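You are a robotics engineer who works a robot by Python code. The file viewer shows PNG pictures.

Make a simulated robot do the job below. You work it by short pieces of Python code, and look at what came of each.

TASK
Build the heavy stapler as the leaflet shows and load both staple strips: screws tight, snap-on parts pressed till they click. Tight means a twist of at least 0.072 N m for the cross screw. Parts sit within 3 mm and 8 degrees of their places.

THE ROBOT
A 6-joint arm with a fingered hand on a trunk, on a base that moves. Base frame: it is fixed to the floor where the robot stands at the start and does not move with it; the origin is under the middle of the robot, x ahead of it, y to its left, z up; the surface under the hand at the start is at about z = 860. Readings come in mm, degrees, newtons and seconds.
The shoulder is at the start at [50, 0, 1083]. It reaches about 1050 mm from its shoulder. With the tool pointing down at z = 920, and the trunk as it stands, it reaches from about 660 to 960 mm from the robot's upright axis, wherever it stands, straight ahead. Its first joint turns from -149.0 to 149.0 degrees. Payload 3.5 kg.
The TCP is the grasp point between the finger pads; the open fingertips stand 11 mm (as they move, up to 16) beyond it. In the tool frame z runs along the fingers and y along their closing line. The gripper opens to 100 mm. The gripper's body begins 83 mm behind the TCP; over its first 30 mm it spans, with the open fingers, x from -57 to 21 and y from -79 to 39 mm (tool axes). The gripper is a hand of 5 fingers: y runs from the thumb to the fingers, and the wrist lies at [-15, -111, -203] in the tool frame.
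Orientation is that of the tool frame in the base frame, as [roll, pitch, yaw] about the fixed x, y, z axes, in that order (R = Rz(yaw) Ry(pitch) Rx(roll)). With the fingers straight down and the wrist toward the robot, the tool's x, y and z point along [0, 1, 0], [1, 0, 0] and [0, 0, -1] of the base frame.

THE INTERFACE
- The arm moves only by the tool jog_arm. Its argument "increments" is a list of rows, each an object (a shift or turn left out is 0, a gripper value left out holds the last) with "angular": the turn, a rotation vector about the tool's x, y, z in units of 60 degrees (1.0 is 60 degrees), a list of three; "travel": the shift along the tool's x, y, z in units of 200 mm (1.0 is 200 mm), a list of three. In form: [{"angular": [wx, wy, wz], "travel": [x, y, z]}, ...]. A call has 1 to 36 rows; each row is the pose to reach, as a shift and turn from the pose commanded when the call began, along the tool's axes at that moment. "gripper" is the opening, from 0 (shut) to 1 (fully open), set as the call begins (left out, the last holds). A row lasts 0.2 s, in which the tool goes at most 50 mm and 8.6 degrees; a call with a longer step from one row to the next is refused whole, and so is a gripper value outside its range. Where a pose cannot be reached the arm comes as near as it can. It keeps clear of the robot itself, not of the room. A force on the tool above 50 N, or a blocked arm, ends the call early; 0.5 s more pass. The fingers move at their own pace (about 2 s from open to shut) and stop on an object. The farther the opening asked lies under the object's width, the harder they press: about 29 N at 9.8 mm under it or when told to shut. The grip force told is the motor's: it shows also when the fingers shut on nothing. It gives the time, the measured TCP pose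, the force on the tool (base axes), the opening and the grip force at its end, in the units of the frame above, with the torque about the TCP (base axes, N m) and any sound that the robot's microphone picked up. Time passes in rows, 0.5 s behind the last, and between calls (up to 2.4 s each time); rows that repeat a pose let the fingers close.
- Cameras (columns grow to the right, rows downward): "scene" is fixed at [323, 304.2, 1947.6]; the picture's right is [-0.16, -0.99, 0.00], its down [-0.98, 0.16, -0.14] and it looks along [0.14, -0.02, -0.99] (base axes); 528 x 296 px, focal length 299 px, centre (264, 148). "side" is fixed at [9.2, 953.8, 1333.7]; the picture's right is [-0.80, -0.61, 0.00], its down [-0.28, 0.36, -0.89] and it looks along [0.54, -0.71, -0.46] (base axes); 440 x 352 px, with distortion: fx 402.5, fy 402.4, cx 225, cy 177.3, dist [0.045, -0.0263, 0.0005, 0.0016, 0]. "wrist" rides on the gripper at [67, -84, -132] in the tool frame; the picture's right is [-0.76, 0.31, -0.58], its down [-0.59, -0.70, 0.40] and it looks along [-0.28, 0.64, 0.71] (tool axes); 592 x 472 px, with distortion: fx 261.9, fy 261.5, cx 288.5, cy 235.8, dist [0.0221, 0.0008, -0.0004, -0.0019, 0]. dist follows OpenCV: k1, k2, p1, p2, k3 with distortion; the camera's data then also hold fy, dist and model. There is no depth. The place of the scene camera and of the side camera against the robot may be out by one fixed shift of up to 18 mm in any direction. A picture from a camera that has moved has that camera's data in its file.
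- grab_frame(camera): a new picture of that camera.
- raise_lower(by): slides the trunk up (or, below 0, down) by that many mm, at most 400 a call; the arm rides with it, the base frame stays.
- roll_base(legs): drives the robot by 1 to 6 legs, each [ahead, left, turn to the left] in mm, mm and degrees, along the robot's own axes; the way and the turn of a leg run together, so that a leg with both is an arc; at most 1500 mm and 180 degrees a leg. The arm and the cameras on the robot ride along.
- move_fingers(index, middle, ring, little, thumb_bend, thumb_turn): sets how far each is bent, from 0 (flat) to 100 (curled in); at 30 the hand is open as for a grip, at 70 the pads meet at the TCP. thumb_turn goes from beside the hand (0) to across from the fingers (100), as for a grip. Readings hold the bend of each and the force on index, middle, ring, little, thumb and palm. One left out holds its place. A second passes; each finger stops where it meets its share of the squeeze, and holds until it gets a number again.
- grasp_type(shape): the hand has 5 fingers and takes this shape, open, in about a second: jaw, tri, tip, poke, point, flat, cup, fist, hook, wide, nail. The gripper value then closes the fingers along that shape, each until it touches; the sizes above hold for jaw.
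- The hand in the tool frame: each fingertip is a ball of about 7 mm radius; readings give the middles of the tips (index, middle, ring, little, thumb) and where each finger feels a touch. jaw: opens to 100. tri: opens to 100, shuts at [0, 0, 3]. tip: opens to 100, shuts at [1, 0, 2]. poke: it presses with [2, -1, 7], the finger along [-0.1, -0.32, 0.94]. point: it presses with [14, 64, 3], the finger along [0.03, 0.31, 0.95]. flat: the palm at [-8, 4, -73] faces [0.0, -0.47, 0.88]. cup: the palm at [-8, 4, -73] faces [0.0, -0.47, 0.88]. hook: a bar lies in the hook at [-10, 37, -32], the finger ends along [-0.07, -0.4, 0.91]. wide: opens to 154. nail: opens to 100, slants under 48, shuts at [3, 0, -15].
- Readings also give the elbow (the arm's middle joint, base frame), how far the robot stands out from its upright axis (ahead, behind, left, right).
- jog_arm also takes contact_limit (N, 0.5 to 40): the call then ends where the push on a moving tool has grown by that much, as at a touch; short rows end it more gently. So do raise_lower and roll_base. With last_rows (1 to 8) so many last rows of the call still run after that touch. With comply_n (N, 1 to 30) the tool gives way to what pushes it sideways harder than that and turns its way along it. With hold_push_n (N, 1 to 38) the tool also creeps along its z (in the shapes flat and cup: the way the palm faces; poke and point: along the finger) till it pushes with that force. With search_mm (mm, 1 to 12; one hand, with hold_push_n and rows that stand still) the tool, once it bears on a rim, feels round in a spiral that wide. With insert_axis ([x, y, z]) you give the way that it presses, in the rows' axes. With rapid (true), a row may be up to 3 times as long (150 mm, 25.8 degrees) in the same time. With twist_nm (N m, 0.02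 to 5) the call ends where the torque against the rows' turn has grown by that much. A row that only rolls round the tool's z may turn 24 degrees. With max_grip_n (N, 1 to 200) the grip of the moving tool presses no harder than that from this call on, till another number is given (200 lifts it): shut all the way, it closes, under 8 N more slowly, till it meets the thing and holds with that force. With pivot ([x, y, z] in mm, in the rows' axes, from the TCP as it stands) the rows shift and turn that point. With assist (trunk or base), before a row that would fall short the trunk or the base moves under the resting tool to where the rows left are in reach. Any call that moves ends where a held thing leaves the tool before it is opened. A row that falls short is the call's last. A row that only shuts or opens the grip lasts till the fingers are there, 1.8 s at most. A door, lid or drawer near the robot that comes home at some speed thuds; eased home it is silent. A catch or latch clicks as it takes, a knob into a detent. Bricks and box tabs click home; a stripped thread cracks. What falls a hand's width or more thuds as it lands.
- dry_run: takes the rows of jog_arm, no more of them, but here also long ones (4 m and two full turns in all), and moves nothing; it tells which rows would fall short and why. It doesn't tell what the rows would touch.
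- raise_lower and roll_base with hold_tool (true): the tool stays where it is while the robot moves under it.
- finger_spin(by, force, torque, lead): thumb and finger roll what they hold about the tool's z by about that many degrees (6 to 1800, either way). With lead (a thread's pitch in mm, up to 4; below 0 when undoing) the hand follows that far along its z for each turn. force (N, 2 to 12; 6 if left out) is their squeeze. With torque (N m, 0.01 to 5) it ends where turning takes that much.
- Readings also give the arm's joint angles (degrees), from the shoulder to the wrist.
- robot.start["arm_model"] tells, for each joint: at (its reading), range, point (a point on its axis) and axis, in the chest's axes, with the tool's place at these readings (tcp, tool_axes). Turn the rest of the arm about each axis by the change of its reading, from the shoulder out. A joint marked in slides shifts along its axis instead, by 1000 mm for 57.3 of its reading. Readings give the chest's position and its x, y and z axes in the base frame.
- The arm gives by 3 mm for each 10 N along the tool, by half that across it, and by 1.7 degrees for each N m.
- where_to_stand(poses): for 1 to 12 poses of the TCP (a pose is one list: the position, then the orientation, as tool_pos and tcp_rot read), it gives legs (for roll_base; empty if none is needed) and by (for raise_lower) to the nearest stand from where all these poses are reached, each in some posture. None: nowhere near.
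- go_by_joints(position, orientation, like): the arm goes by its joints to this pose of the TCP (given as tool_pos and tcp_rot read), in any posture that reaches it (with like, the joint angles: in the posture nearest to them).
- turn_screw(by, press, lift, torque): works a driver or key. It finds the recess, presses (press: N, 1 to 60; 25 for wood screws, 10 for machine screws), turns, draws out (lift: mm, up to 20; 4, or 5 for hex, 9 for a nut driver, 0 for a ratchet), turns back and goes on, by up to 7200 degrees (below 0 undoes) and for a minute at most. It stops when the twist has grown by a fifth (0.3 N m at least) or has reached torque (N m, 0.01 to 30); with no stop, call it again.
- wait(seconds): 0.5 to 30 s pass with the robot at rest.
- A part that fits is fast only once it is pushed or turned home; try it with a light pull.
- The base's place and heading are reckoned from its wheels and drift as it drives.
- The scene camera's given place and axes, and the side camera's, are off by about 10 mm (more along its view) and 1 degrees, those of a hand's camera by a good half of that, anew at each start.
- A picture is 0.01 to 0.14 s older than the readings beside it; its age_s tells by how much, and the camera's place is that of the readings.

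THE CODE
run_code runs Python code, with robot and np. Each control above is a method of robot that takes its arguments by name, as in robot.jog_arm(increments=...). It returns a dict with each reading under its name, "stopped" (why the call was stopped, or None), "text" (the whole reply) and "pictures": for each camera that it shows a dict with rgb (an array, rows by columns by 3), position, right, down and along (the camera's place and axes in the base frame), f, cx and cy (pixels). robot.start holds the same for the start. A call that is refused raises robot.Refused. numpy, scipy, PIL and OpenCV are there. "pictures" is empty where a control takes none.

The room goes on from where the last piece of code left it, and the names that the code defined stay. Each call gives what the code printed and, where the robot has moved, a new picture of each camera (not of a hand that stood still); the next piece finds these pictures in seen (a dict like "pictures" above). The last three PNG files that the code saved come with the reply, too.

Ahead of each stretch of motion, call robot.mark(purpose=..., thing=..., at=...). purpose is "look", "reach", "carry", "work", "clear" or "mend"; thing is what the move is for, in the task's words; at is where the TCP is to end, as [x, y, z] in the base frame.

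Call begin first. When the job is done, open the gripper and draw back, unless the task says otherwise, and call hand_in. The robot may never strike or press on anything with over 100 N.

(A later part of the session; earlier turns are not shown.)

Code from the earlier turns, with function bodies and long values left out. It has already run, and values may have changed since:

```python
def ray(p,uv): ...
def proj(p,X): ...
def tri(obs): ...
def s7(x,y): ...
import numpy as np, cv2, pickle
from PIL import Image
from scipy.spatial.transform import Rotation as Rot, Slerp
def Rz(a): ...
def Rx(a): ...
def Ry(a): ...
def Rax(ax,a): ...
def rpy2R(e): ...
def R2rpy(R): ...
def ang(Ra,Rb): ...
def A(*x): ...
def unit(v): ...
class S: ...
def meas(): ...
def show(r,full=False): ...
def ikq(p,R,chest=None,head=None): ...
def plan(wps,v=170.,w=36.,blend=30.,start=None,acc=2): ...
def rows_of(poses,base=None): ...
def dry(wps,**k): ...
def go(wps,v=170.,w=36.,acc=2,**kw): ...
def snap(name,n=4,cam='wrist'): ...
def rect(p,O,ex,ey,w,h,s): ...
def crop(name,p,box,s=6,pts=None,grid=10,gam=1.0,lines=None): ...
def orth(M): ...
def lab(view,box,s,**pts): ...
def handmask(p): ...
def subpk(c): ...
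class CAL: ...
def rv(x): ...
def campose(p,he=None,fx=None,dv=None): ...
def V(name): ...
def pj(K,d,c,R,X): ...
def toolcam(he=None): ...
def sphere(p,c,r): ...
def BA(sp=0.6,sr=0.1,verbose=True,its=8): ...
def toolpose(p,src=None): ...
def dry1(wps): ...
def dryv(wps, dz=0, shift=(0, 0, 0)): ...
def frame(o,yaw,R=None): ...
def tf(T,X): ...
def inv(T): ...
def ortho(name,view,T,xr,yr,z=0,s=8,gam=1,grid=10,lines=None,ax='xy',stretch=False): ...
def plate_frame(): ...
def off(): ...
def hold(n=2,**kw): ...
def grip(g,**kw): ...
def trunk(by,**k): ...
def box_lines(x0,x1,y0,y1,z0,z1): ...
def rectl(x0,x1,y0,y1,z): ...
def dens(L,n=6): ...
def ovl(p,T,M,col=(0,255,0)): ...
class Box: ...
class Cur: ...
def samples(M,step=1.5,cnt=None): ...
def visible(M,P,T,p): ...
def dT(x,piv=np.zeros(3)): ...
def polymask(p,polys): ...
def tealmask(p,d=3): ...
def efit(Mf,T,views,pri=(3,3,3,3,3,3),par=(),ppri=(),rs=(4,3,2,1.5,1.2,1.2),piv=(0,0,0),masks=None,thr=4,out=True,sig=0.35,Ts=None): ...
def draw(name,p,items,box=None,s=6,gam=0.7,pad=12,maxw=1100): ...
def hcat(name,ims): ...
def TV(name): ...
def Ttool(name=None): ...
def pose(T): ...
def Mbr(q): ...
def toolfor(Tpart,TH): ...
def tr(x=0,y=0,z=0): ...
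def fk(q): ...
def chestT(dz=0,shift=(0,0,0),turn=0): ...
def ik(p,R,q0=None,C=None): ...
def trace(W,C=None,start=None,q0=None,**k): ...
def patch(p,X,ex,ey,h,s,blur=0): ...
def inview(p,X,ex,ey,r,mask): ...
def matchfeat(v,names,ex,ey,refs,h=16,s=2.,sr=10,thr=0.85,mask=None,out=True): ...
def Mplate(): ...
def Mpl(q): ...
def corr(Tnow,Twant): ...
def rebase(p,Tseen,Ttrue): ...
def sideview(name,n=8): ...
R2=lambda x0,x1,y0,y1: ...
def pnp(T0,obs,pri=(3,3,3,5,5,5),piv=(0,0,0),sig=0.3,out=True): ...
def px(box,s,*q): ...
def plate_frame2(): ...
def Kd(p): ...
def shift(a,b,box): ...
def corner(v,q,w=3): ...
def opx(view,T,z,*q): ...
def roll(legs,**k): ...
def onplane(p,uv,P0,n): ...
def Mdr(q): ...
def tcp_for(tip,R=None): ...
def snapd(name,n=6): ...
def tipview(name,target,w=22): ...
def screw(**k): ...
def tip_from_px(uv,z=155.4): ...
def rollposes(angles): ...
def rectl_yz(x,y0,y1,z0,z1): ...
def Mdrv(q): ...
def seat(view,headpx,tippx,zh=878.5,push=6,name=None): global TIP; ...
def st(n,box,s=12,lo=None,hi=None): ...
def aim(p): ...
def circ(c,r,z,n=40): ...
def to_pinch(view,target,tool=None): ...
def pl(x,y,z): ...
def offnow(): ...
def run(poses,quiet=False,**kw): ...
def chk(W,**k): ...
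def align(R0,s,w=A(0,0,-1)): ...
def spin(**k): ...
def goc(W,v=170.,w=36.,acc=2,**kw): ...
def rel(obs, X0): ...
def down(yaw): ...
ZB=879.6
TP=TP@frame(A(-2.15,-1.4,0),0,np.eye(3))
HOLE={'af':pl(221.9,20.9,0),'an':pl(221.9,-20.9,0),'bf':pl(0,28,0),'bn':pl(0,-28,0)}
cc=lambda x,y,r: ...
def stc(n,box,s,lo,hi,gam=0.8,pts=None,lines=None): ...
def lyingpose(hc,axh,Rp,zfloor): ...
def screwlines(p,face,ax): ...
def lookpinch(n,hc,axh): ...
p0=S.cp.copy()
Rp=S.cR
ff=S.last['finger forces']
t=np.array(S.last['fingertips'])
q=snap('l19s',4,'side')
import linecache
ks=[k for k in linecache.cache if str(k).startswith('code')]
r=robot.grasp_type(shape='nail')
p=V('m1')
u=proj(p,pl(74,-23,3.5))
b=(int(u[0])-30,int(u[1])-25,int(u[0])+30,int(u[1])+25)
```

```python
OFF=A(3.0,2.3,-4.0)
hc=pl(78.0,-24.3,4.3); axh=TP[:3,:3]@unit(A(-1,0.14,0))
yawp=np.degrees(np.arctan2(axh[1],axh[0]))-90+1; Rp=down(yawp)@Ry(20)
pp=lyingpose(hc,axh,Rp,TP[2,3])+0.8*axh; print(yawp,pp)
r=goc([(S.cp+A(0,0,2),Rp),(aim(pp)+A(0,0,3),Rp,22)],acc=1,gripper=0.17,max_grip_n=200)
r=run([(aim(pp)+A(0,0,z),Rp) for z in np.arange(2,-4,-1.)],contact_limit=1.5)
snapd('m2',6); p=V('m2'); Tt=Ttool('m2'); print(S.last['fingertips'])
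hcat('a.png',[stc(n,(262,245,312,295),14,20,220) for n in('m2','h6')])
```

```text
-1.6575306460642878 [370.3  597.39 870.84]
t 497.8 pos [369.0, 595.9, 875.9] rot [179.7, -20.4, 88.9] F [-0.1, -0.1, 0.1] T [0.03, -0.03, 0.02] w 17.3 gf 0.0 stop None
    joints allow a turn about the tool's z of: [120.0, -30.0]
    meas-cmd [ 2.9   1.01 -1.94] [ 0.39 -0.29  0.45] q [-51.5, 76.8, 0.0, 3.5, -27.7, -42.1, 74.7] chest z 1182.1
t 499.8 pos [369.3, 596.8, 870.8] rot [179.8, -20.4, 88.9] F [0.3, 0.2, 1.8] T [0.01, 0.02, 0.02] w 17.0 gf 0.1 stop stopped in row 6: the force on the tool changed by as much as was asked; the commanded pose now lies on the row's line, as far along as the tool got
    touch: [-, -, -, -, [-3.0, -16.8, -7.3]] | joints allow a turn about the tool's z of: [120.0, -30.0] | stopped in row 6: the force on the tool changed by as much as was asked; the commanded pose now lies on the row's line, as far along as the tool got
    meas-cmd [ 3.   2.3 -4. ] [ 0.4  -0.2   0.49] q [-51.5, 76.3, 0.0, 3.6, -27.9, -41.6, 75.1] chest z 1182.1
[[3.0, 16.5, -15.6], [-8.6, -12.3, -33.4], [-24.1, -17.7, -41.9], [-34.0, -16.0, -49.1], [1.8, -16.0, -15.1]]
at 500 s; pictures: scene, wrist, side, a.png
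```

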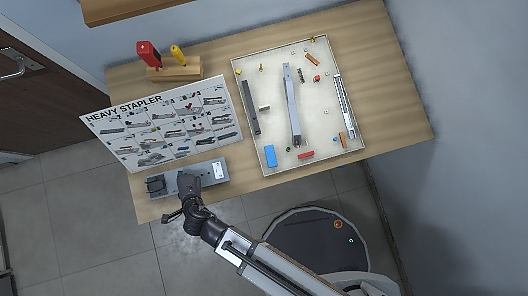

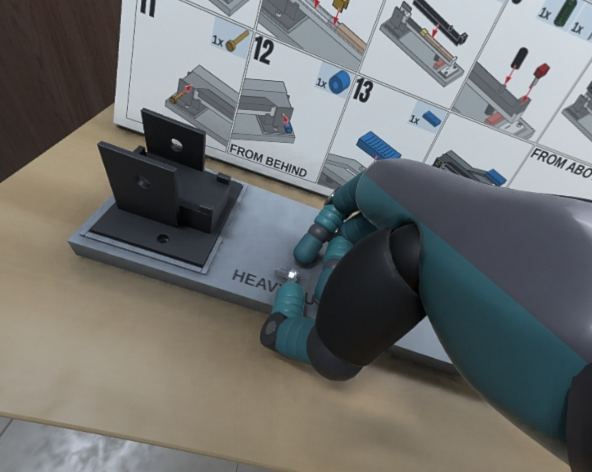

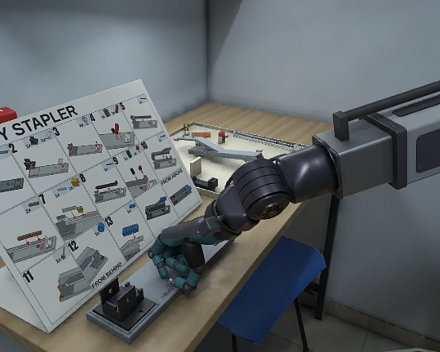

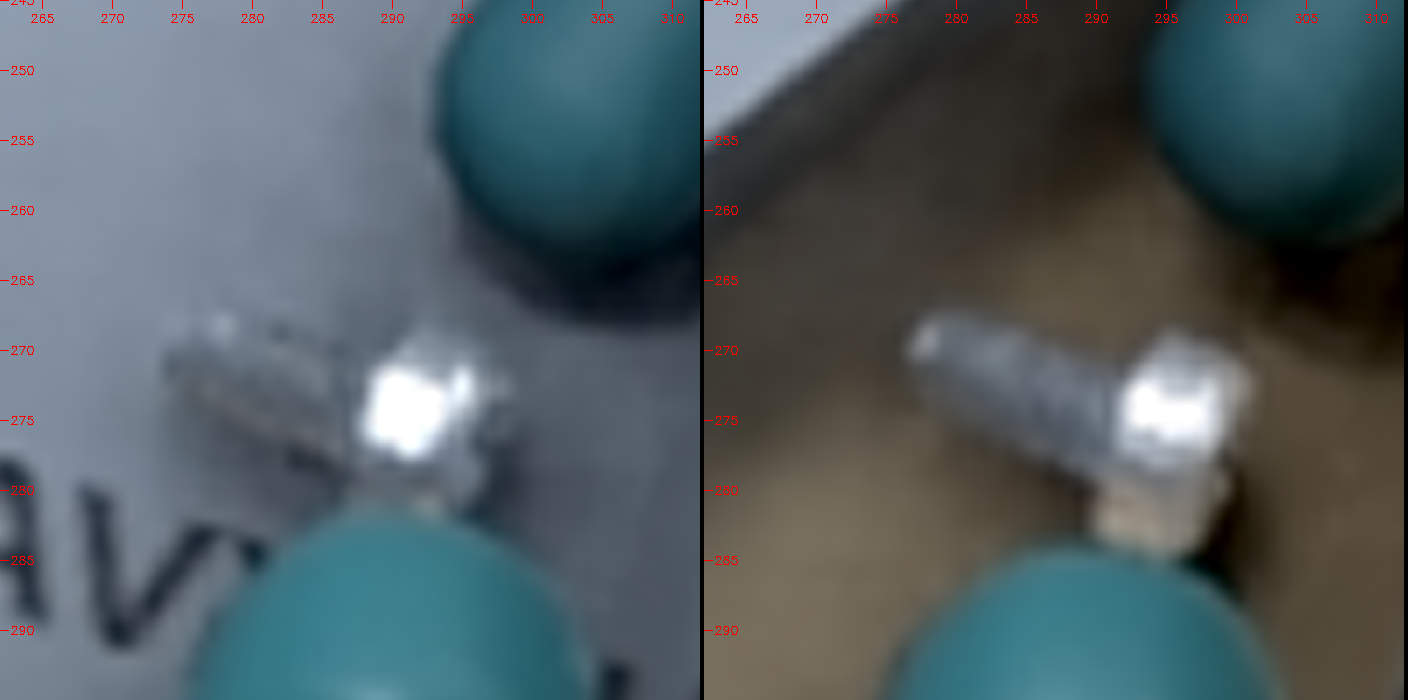

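```python
Rp=S.cR; p0=S.cp+0.9*axh
r=run([(p0,Rp)]*2,hold_push_n=2,quiet=True)
r=run([(S.cp,Rp)]*12,gripper=0,max_grip_n=6,hold_push_n=2)
t=np.array(S.last['fingertips']); print(t[[0,4]],S.last['finger forces'])
snapd('m3',2)
robot.mark(purpose='carry',thing='cross screw to the near bracket hole',at=pl(0,-28,14).tolist())
r=go([(S.cp+A(0,0,8),None,25),(S.cp+A(0,0,22),None,50)],acc=1)
t=np.array(S.last['fingertips']); print(t[[0,4]],S.last['finger forces'])
snapd('m4',3); q=snap('m4s',6,'side'); q['fixed']='side'; u=proj(V('m4s'),tf(Ttool('m4'),A(6,0,-9)))
b=(255,240,315,300)
hcat('a.png',[st('m3',b,10,20,220),st('m4',b,10,20,220),st('m4s',(int(u[0])-15,int(u[1])-17,int(u[0])+15,int(u[1])+13),20,10,200)])
```

```text
t 504.0 pos [369.5, 597.5, 870.1] rot [179.7, -20.4, 88.9] F [-0.3, 0.1, 1.5] T [-0.01, 0.04, 0.0] w 0.9 gf 3.1 stop None
    mean force: [-0.2, -0.48, 1.91] | touch: [[2.6, 2.6, -12.7], -, -, -, [3.3, -3.6, -10.0]] | joints allow a turn about the tool's z of: [120.0, -30.0]
    meas-cmd [ 3.   2.3 -4. ] [ 0.39 -0.29  0.45] q [-51.5, 76.3, 0.0, 3.6, -28.0, -41.7, 75.2] chest z 1182.1
[[  4.5   7.7 -16. ]
 [  3.2  -9.8 -15.8]] [4.8, 0.0, 0.1, 0.0, 4.1, 0.1]
t 505.2 pos [369.8, 597.3, 890.5] rot [179.7, -20.4, 88.9] F [0.4, -0.1, 0.4] T [0.01, 0.01, 0.02] w 0.7 gf 3.0 stop None
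    touch: [[2.9, 2.7, -11.6], -, -, -, [2.7, -4.4, -8.4]] | joints allow a turn about the tool's z of: [120.0, -30.0]
    meas-cmd [ 3.3  2.1 -5.6] [ 0.39 -0.29  0.45] q [-51.6, 78.6, 0.0, 3.4, -26.9, -43.7, 73.6] chest z 1182.1
[[  4.5   7.7 -16. ]
 [  3.2  -9.8 -15.8]] [2.9, 0.1, 0.0, 0.0, 3.1, 0.1]
at 505 s; pictures: scene, wrist, side, a.png
```

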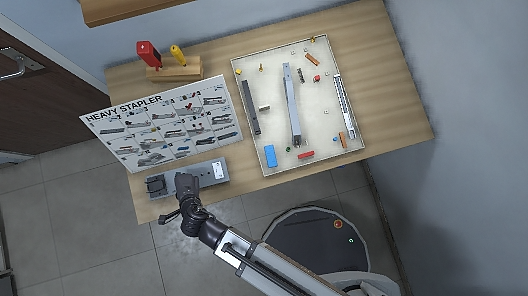

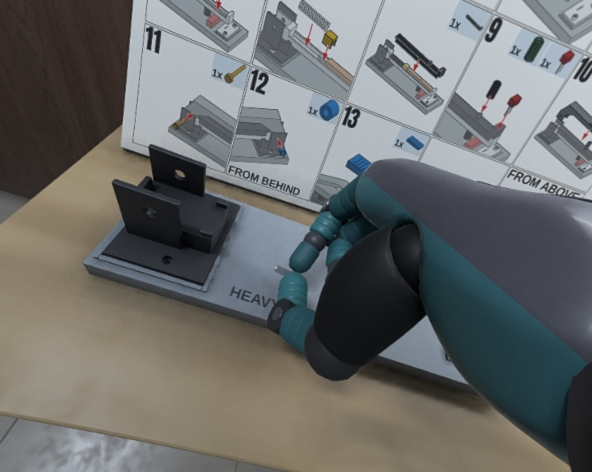

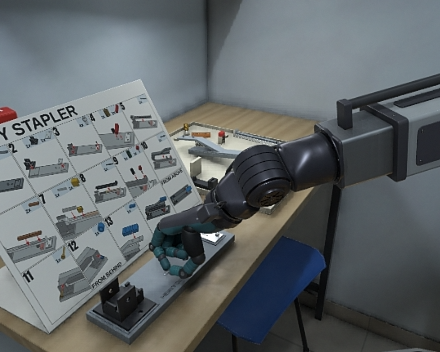

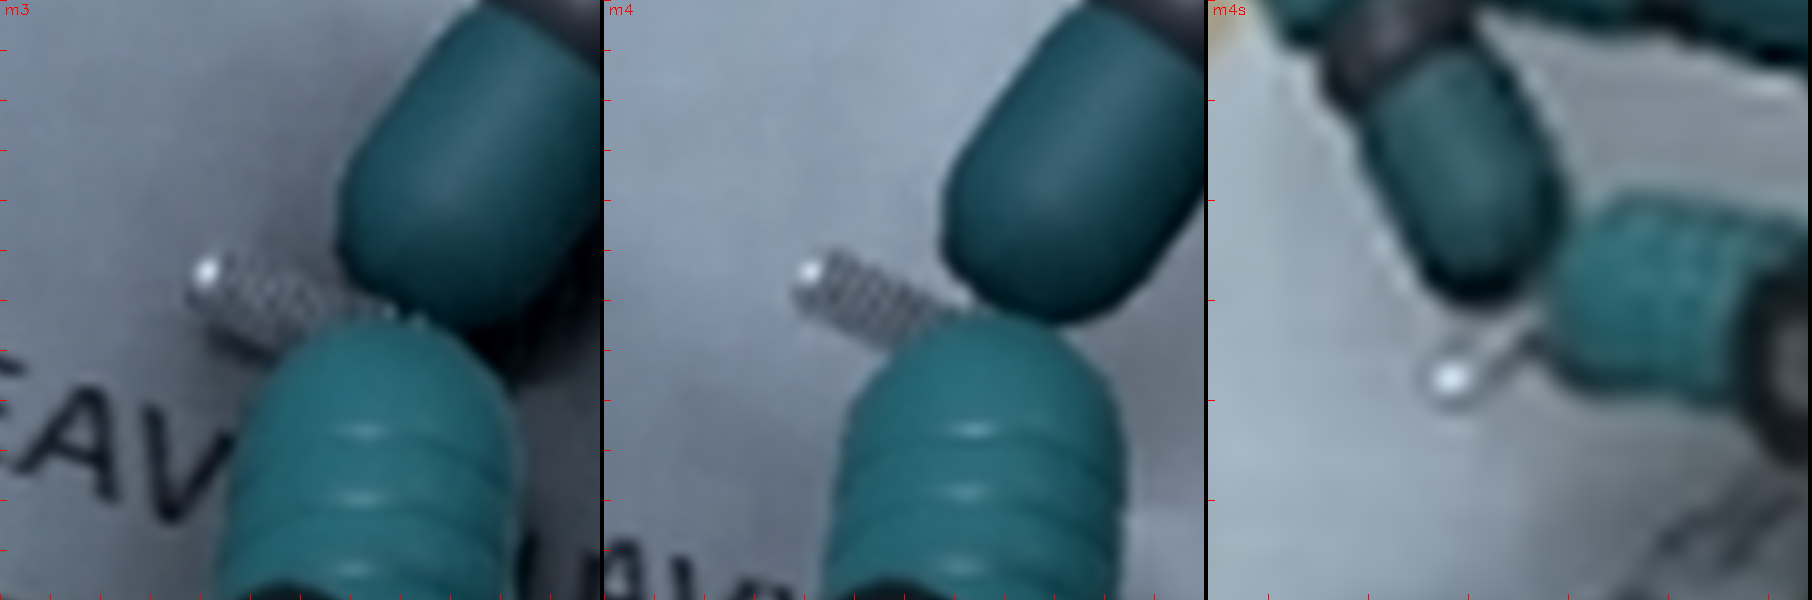

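```python
ST=A(13.2,0.2,-6.1); sax=unit(A(np.sin(np.radians(62)),0.05,np.cos(np.radians(62))))
Rb=align(down(93)@Ry(-62),sax); pb=aim(pl(0,-28.5,3.2+7))-Rb@ST
Rh=Slerp([0,1],Rot.from_matrix([S.cR,Rb]))(0.65).as_matrix()
W=[(aim(pl(36,-33,20))-Rh@ST,Rh),(pb,Rb)]
r=goc(W,w=40)
t=np.array(S.last['fingertips']); print(t[[0,4]],S.last['finger forces'])
snapd('m5',3); q=snap('m5s',4,'side'); q['fixed']='side'
p=V('m5'); Tt=Ttool('m5'); hp=A(*HOLE['bn'][:2],ZB); hcx=circ(hp,3.25,ZB); u=proj(V('m5s'),hp)
hcat('a.png',[stc('m5',(245,235,305,295),13,5,120,gam=0.7,pts=[proj(p,tf(Tt,ST))],lines=[proj(p,hcx)]),stc('m5s',(int(u[0])-18,int(u[1])-24,int(u[0])+18,int(u[1])+12),21,5,160,pts=[proj(V('m5s'),tf(Tt,ST))],lines=[proj(V('m5s'),hcx)])])
print(tf(inv(TP),tf(Tt,ST)))
```

```text
t 509.2 pos [367.6, 673.0, 895.8] rot [-175.2, 62.1, -172.5] F [-1.1, -0.2, -0.6] T [0.02, 0.0, -0.02] w 0.1 gf 2.9 stop None
    touch: [[0.5, 3.9, -10.3], -, -, -, [2.4, -3.7, -8.6]] | joints allow a turn about the tool's z of: [0.0, 0.0]
    meas-cmd [ 2.82  2.39 -3.56] [ 0.63 -0.15  0.26] q [-58.9, 71.8, 0.0, 4.5, -68.6, -15.8, 0.3] chest z 1182.1
[[  5.2   7.3 -15.1]
 [  3.1  -9.1 -16.2]] [3.2, 0.1, 0.1, 0.0, 2.7, 0.0]
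[ -0.03 -28.82  10.55]
at 509 s; pictures: scene, wrist, side, a.png
```

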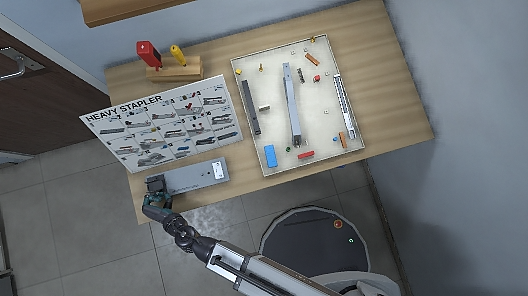

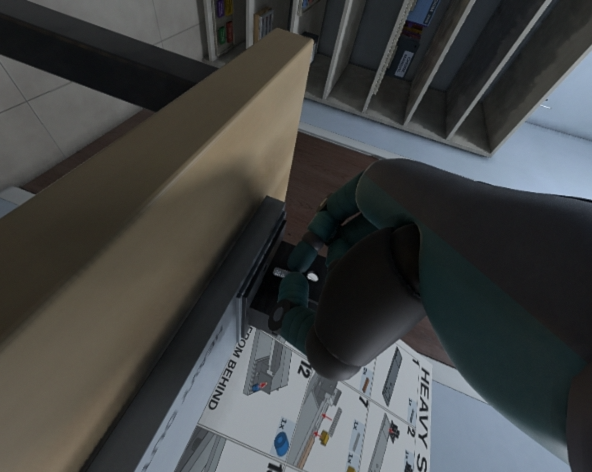

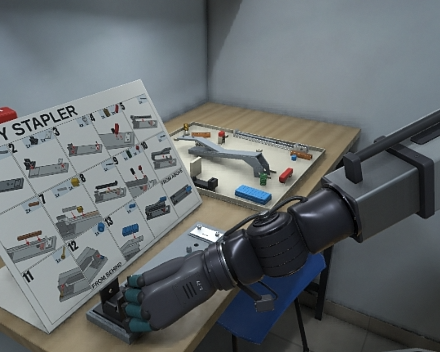

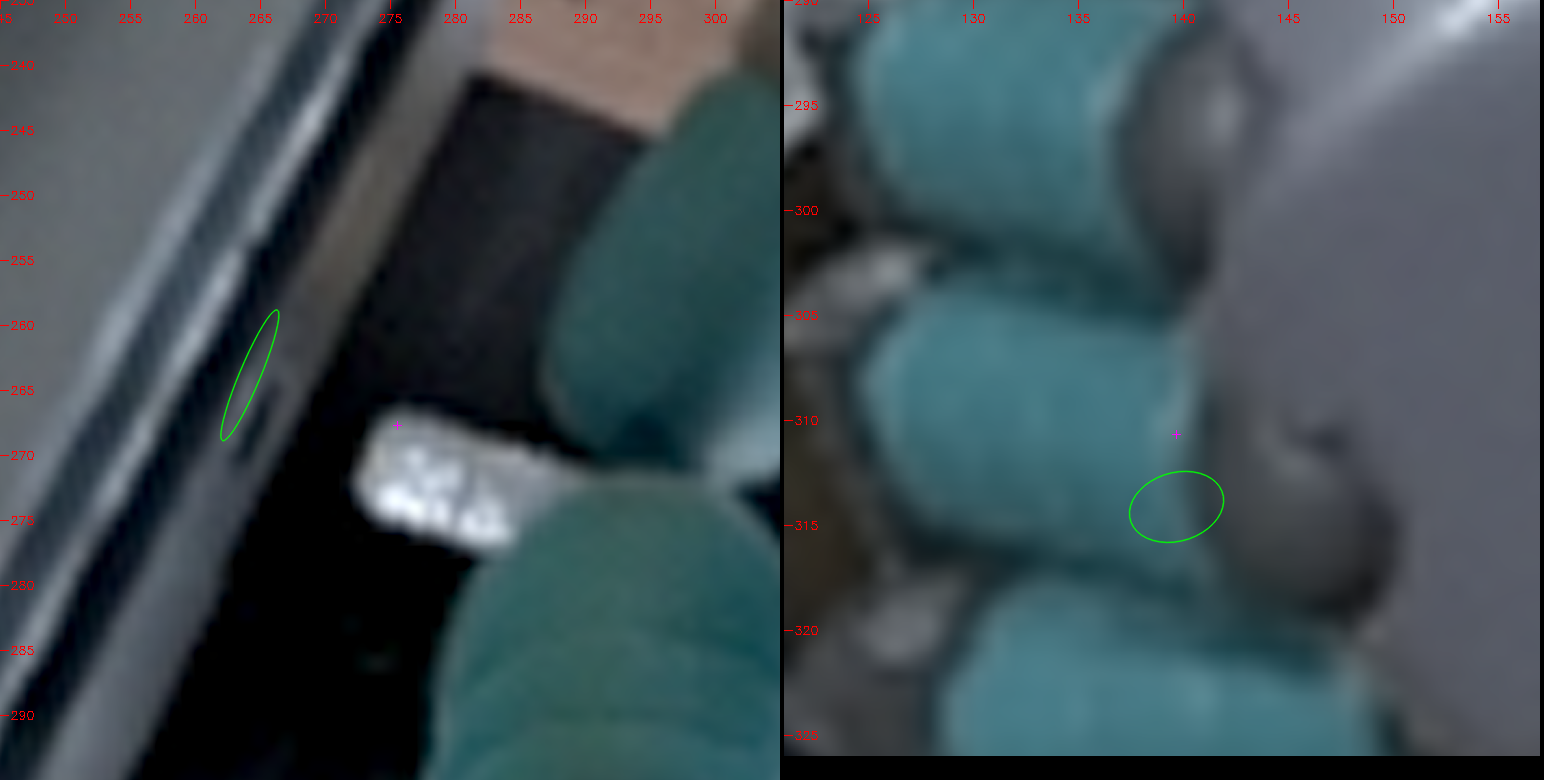

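```python
ims=[]
for n in('m1','m2','l13','l15'):
    ims.append(np.hstack([ortho(None,n,TP,(-12,30),(-46,-16),z=3.2,s=12,grid=5,gam=0.5),ortho(None,n,TP,(40,100),(-46,-16),z=0,s=12,grid=5,gam=0.8)]))
Image.fromarray(np.vstack(ims)).save('a.png')
p=V('m5')
L=lambda pts: proj(p,tf(TP,np.array(pts,float)) if False else np.array([pl(*x) for x in pts]))
lines=[L([(x,-43.7,0) for x in np.linspace(-40.5,120,20)]),L([(-40.5,-43.7,0),(-40.5,-43.7,-15)]),L([(-34,-18.7,3.2),(-34,-36.2,3.2),(26,-36.2,3.2),(26,36,3.2)]),L([(-29.75,-18.7,46.8),(-29.75,-18.7,3.2),(3.7,-18.7,3.2),(3.7,-18.7,46.8)]),L([(3.7,15.7,46.8),(3.7,15.7,21)])]
Image.fromarray(stc('m5',(150,185,340,470),5,0,140,gam=0.6,lines=lines)).save('b.png')
```

```text
at 509 s; pictures: a.png, b.png
```

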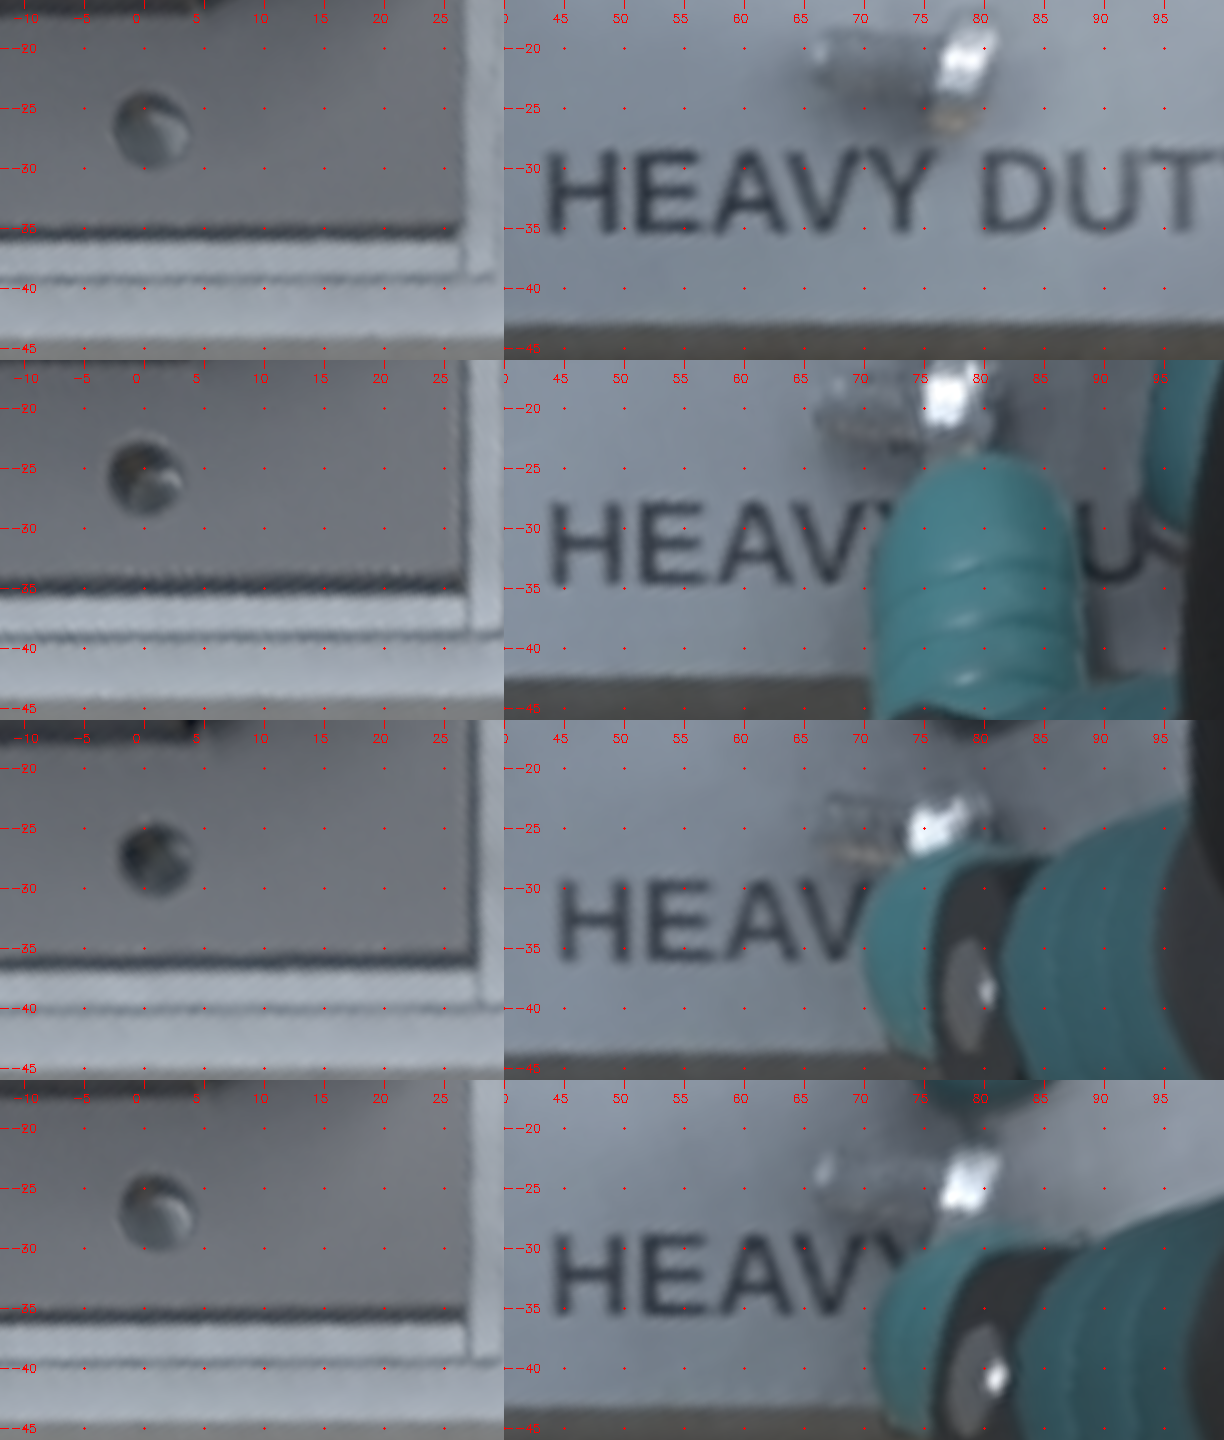

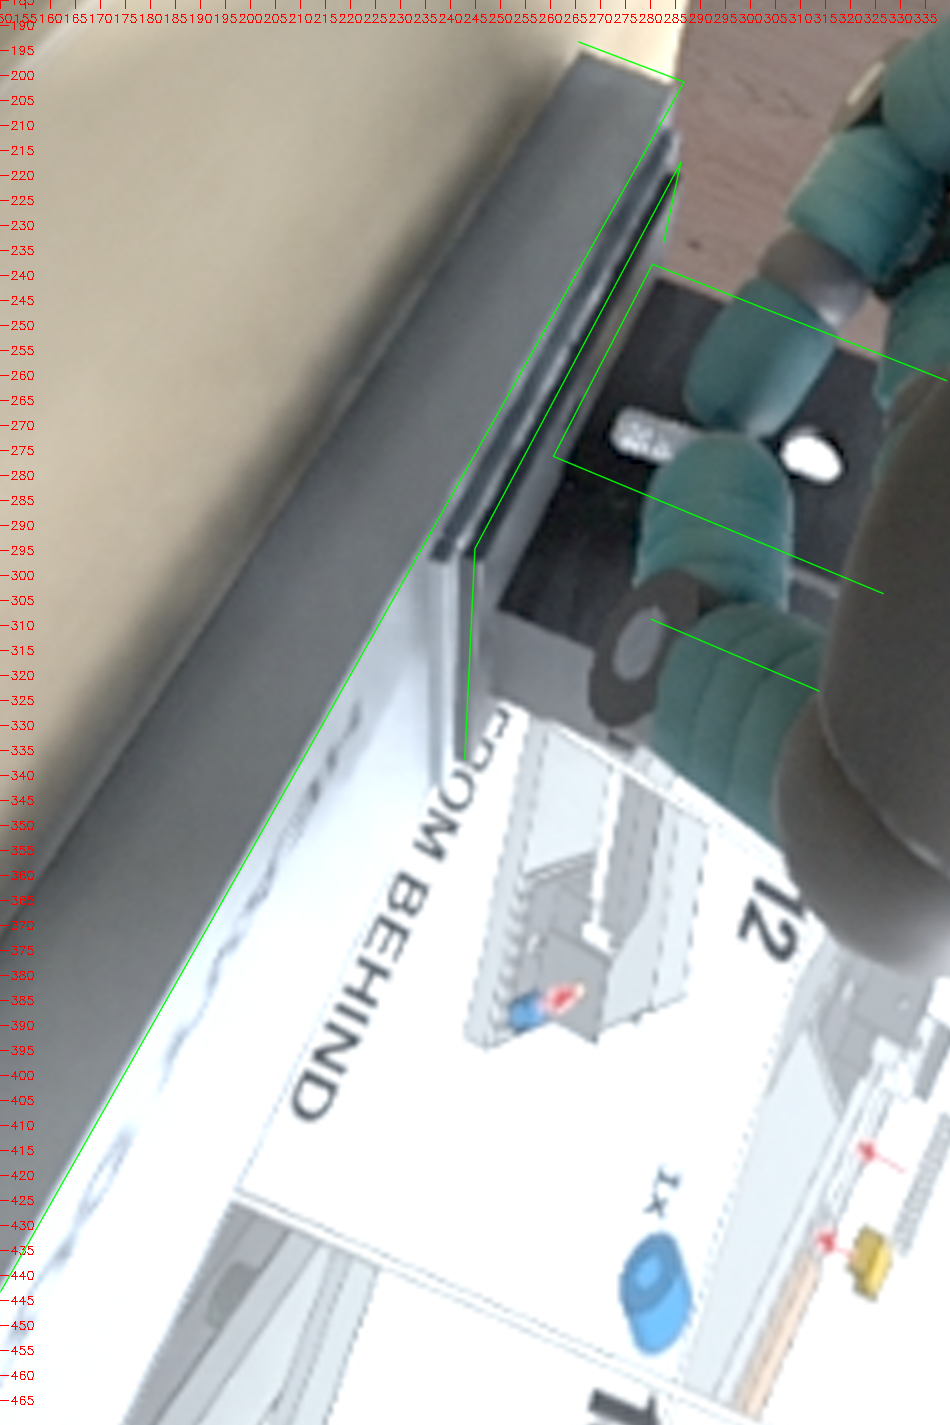

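```python
tv=TV('m5'); ST=onplane(tv,(272.7,270.3),A(0,0.2,0),A(0,1,0)); Tt=Ttool('m5'); tw=tf(Tt,ST); print(ST,tf(inv(TP),tw))
# hole: on its pixel ray, at the depth of the model hole (0.6,-27)
c=np.array(p['position']); v=ray(p,(264.2,267.3))[0]; g=pl(0.6,-27,3.2); hp=c+v*((g-c)@v); print(tf(inv(TP),hp))
d=hp-tw; print(d,TP[:3,:3].T@d)
pt=S.cp+A(d[0],d[1],0)
r=run([(pt,S.cR)]*2+[(pt+A(0,0,-k),S.cR) for k in np.arange(1.2,-d[2]+5.6,1.2)],contact_limit=1.3)
print(r['fingertips'][0],r['fingertips'][4],r['finger forces'],'went',S.cp[2]-pt[2])
snapd('m6',4); p=V('m6')
hcat('a.png',[stc('m6',(250,240,300,290),16,5,120,gam=0.7,pts=[proj(p,tf(Ttool('m6'),ST))],lines=[proj(p,circ(hp,3.25,hp[2]))]),stc('m6',(250,240,300,290),16,5,120,gam=0.7)])
```

```text
[12.59  0.2  -2.04] [  0.16 -24.95   9.2 ]
[  1.33 -26.46   3.95]
[-1.39 -1.3  -5.25] [ 1.17 -1.51 -5.25]
t 512.2 pos [365.5, 672.3, 885.4] rot [-175.6, 62.1, -172.9] F [0.7, 1.0, 1.4] T [0.0, 0.04, 0.0] w 0.1 gf 2.7 stop stopped in row 11: the force on the tool changed by as much as was asked; the commanded pose now lies on the row's line, as far along as the tool got
    touch: [[0.4, 4.5, -9.1], -, -, -, [0.0, -4.3, -9.7]] | joints allow a turn about the tool's z of: [0.0, 0.0] | stopped in row 11: the force on the tool changed by as much as was asked; the commanded pose now lies on the row's line, as far along as the tool got
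    meas-cmd [ 3.   2.3 -4. ] [0. 0. 0.] q [-59.1, 70.7, 0.0, 4.6, -72.4, -15.6, 4.4] chest z 1182.1
[3.9, 6.8, -15.1] [2.7, -9.6, -15.1] [3.3, 0.0, 0.1, 0.0, 1.9, 0.1] went -9.959328169291211
at 512 s; pictures: scene, wrist, side, a.png
```

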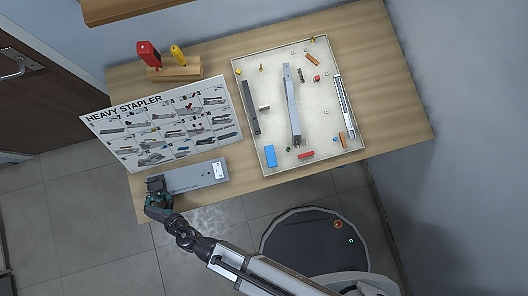

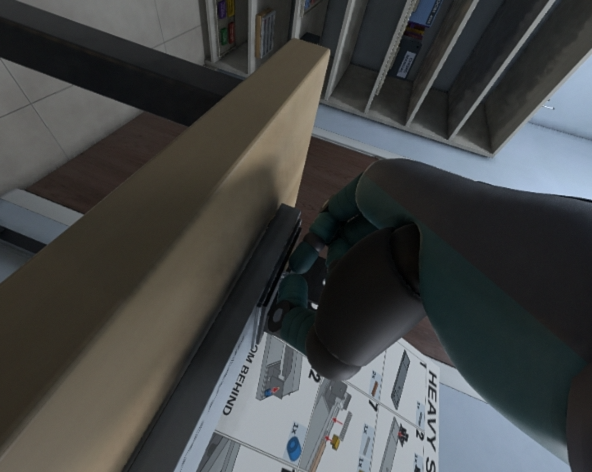

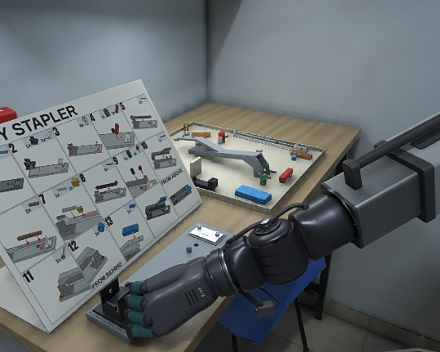

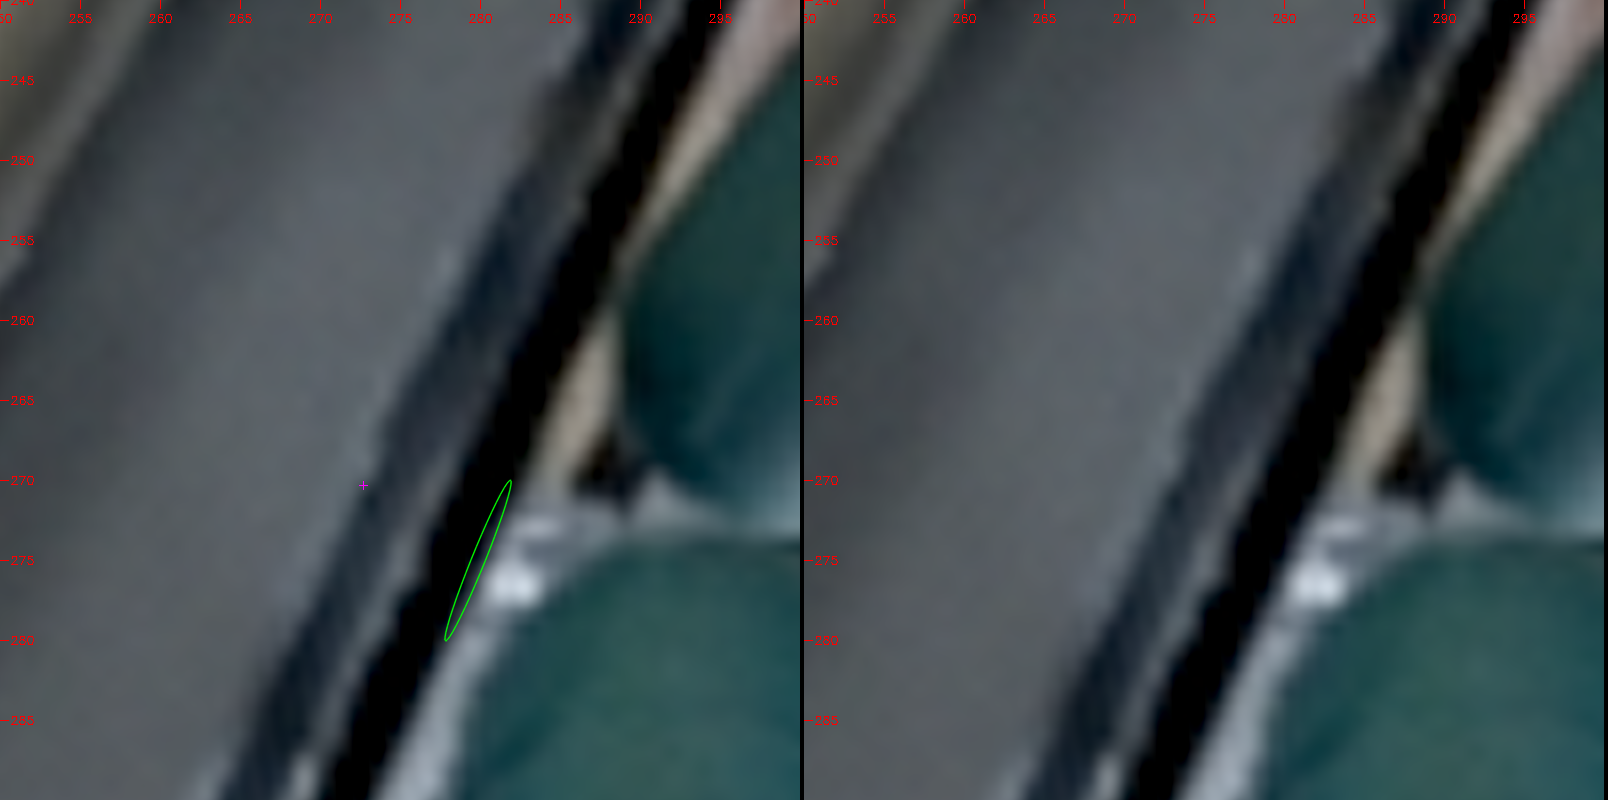

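```python
robot.mark(purpose='clear',thing='cross screw in the near bracket hole',at=pl(0,-45,25).tolist())
r=run([(S.cp,S.cR)]*3,gripper=0.17,max_grip_n=200)
snapd('m7',4)
hcat('a.png',[stc('m7',(255,240,315,300),14,5,120,gam=0.7)])
```

```text
t 514.3 pos [365.4, 672.0, 885.3] rot [-175.6, 62.1, -172.9] F [-0.3, -1.0, -0.1] T [0.02, -0.01, 0.02] w 17.1 gf 0.0 stop None
    mean force: [0.17, 0.29, 0.33] | joints allow a turn about the tool's z of: [0.0, 0.0]
    meas-cmd [ 2.9  2.  -4.1] [0. 0. 0.] q [-59.1, 70.6, 0.0, 4.6, -72.5, -15.6, 4.5] chest z 1182.1
at 514 s; pictures: scene, wrist, side, a.png
```

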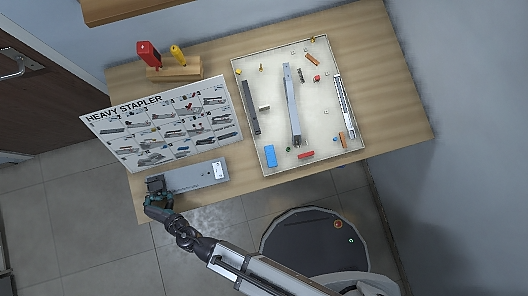

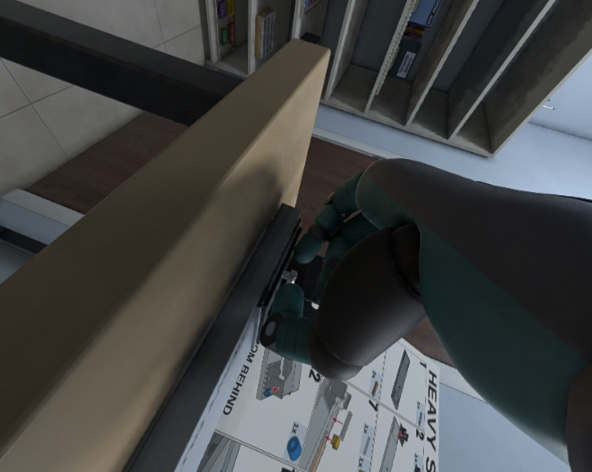

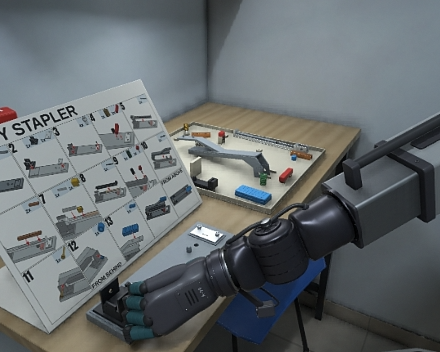

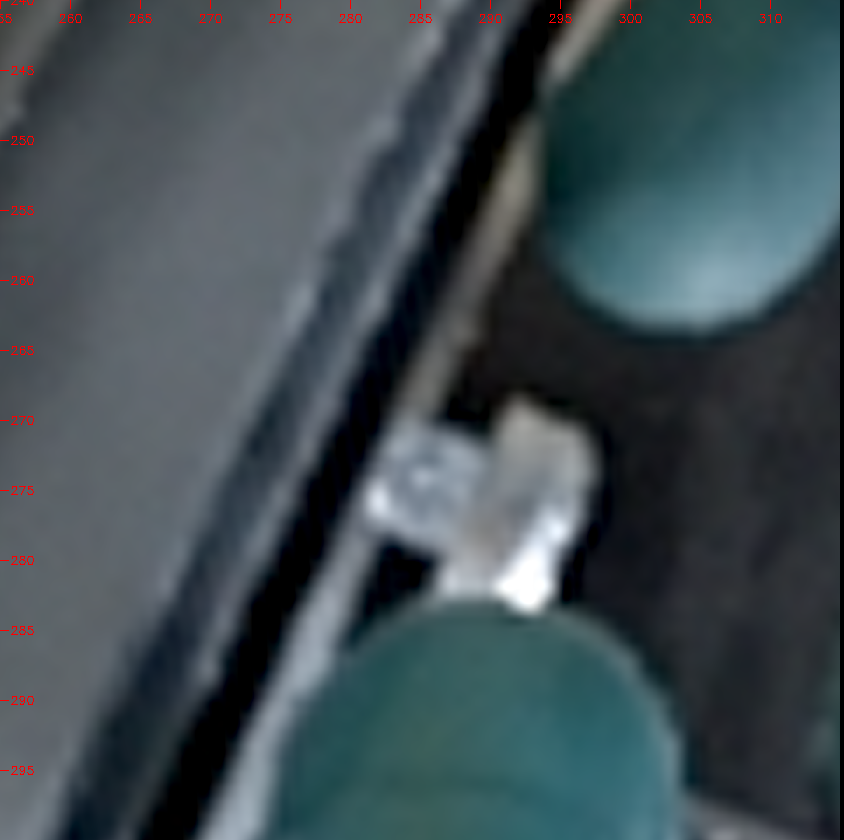

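```python
b=(265,250,325,310)
hcat('a.png',[st(n,b,7,10,220) for n in('i2','i3','i4','i5')])
hcat('b.png',[st(n,b,7,10,220) for n in('j2','j3','j4','j5')])
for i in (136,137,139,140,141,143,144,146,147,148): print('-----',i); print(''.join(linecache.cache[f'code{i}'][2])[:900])
```

```text
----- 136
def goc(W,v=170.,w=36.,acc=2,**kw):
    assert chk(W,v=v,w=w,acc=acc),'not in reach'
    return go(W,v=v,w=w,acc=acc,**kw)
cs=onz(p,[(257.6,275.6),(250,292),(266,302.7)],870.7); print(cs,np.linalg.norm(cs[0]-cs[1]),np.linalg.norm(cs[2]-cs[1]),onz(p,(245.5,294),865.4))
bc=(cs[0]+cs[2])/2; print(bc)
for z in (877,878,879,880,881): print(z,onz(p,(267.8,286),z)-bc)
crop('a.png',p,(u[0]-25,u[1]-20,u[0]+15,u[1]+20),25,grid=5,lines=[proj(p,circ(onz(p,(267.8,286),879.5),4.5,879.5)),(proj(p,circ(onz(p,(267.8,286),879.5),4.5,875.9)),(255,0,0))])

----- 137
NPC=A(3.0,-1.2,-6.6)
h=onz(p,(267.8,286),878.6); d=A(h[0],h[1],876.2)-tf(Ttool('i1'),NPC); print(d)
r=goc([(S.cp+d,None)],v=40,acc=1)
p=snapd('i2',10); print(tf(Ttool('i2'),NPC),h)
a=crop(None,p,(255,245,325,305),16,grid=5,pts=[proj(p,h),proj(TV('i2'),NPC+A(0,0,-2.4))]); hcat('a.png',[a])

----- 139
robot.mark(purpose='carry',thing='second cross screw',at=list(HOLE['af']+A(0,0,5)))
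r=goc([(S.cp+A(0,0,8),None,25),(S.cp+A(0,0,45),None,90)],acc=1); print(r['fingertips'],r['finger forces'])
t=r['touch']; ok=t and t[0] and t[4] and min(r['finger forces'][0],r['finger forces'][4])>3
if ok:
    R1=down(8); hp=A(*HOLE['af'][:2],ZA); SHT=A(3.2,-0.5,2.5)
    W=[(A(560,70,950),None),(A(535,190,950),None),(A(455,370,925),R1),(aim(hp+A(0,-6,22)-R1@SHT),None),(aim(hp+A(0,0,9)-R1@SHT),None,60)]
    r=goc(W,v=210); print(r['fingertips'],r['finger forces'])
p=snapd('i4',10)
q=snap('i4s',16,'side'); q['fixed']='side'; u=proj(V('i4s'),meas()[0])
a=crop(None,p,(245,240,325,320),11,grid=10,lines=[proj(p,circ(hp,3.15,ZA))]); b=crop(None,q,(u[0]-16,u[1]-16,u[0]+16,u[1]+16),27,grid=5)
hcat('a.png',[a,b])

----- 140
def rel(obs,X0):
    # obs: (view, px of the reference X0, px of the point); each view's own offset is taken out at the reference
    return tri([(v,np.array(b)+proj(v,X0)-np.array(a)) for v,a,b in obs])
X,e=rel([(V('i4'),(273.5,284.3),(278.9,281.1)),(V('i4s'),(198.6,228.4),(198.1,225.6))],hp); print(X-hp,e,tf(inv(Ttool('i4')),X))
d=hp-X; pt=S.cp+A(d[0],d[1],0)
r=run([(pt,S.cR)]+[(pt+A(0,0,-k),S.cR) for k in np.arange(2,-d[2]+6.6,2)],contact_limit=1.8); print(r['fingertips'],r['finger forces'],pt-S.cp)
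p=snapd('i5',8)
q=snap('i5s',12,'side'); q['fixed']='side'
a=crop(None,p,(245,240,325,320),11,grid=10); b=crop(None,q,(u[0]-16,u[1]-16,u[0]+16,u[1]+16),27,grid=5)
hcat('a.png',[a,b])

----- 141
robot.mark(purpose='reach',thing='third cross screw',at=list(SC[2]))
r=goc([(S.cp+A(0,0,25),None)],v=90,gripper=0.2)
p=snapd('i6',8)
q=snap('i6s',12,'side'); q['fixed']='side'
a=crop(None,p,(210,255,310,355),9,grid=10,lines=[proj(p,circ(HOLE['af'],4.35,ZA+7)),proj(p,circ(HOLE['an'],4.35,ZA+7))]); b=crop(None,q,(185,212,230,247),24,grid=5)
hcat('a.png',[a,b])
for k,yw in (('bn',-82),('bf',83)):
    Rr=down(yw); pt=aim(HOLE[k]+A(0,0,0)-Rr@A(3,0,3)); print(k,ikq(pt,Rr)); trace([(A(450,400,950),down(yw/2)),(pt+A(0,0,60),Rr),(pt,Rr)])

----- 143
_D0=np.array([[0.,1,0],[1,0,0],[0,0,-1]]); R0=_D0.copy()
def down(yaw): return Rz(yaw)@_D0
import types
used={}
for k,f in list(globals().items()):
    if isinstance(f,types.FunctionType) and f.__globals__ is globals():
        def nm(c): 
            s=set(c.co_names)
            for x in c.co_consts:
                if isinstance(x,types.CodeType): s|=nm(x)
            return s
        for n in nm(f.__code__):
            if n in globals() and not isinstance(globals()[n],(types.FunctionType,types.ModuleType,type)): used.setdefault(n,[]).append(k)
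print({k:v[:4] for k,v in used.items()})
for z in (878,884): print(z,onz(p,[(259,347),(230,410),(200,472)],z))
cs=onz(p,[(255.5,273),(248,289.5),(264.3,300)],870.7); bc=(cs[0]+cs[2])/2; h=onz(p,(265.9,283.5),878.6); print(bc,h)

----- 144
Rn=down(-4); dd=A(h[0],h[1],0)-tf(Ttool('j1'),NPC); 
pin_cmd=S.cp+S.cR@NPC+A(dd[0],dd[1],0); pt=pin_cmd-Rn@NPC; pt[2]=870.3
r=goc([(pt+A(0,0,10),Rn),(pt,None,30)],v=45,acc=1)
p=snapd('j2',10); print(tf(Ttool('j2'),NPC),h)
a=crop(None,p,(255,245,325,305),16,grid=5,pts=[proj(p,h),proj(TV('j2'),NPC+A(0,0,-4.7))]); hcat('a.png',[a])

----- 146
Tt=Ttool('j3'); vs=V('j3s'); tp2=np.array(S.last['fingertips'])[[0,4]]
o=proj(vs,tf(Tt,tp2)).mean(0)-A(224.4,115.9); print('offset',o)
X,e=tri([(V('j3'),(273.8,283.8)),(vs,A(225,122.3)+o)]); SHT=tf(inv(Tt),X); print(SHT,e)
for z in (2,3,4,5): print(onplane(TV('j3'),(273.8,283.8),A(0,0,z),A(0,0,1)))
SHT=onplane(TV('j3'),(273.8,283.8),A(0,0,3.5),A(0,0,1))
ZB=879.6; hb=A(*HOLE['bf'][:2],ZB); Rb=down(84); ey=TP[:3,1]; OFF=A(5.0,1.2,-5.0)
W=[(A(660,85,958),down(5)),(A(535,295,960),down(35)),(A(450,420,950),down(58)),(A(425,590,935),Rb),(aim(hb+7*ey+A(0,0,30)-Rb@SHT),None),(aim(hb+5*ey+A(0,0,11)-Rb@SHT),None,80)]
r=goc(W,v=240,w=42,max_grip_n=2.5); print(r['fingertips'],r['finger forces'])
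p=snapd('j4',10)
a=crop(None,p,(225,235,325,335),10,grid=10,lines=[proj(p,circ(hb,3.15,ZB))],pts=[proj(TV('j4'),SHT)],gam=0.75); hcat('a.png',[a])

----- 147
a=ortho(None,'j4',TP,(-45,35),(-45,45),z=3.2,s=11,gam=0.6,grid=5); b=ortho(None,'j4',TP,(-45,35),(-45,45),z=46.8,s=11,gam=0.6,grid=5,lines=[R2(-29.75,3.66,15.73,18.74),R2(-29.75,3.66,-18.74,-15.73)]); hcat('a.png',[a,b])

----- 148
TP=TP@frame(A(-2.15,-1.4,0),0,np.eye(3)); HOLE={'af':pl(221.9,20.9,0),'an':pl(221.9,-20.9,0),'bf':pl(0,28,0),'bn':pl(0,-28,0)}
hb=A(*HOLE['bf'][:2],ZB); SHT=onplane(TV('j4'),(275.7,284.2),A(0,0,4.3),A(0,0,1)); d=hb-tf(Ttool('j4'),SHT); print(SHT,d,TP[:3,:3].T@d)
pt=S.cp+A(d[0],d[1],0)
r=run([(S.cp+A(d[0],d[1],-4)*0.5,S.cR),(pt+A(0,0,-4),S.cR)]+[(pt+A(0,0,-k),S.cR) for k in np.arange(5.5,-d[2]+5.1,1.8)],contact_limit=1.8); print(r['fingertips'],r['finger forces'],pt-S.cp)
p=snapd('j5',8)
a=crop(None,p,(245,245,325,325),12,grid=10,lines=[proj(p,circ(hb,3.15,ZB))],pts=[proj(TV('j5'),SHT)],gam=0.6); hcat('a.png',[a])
at 514 s; pictures: a.png, b.png
```

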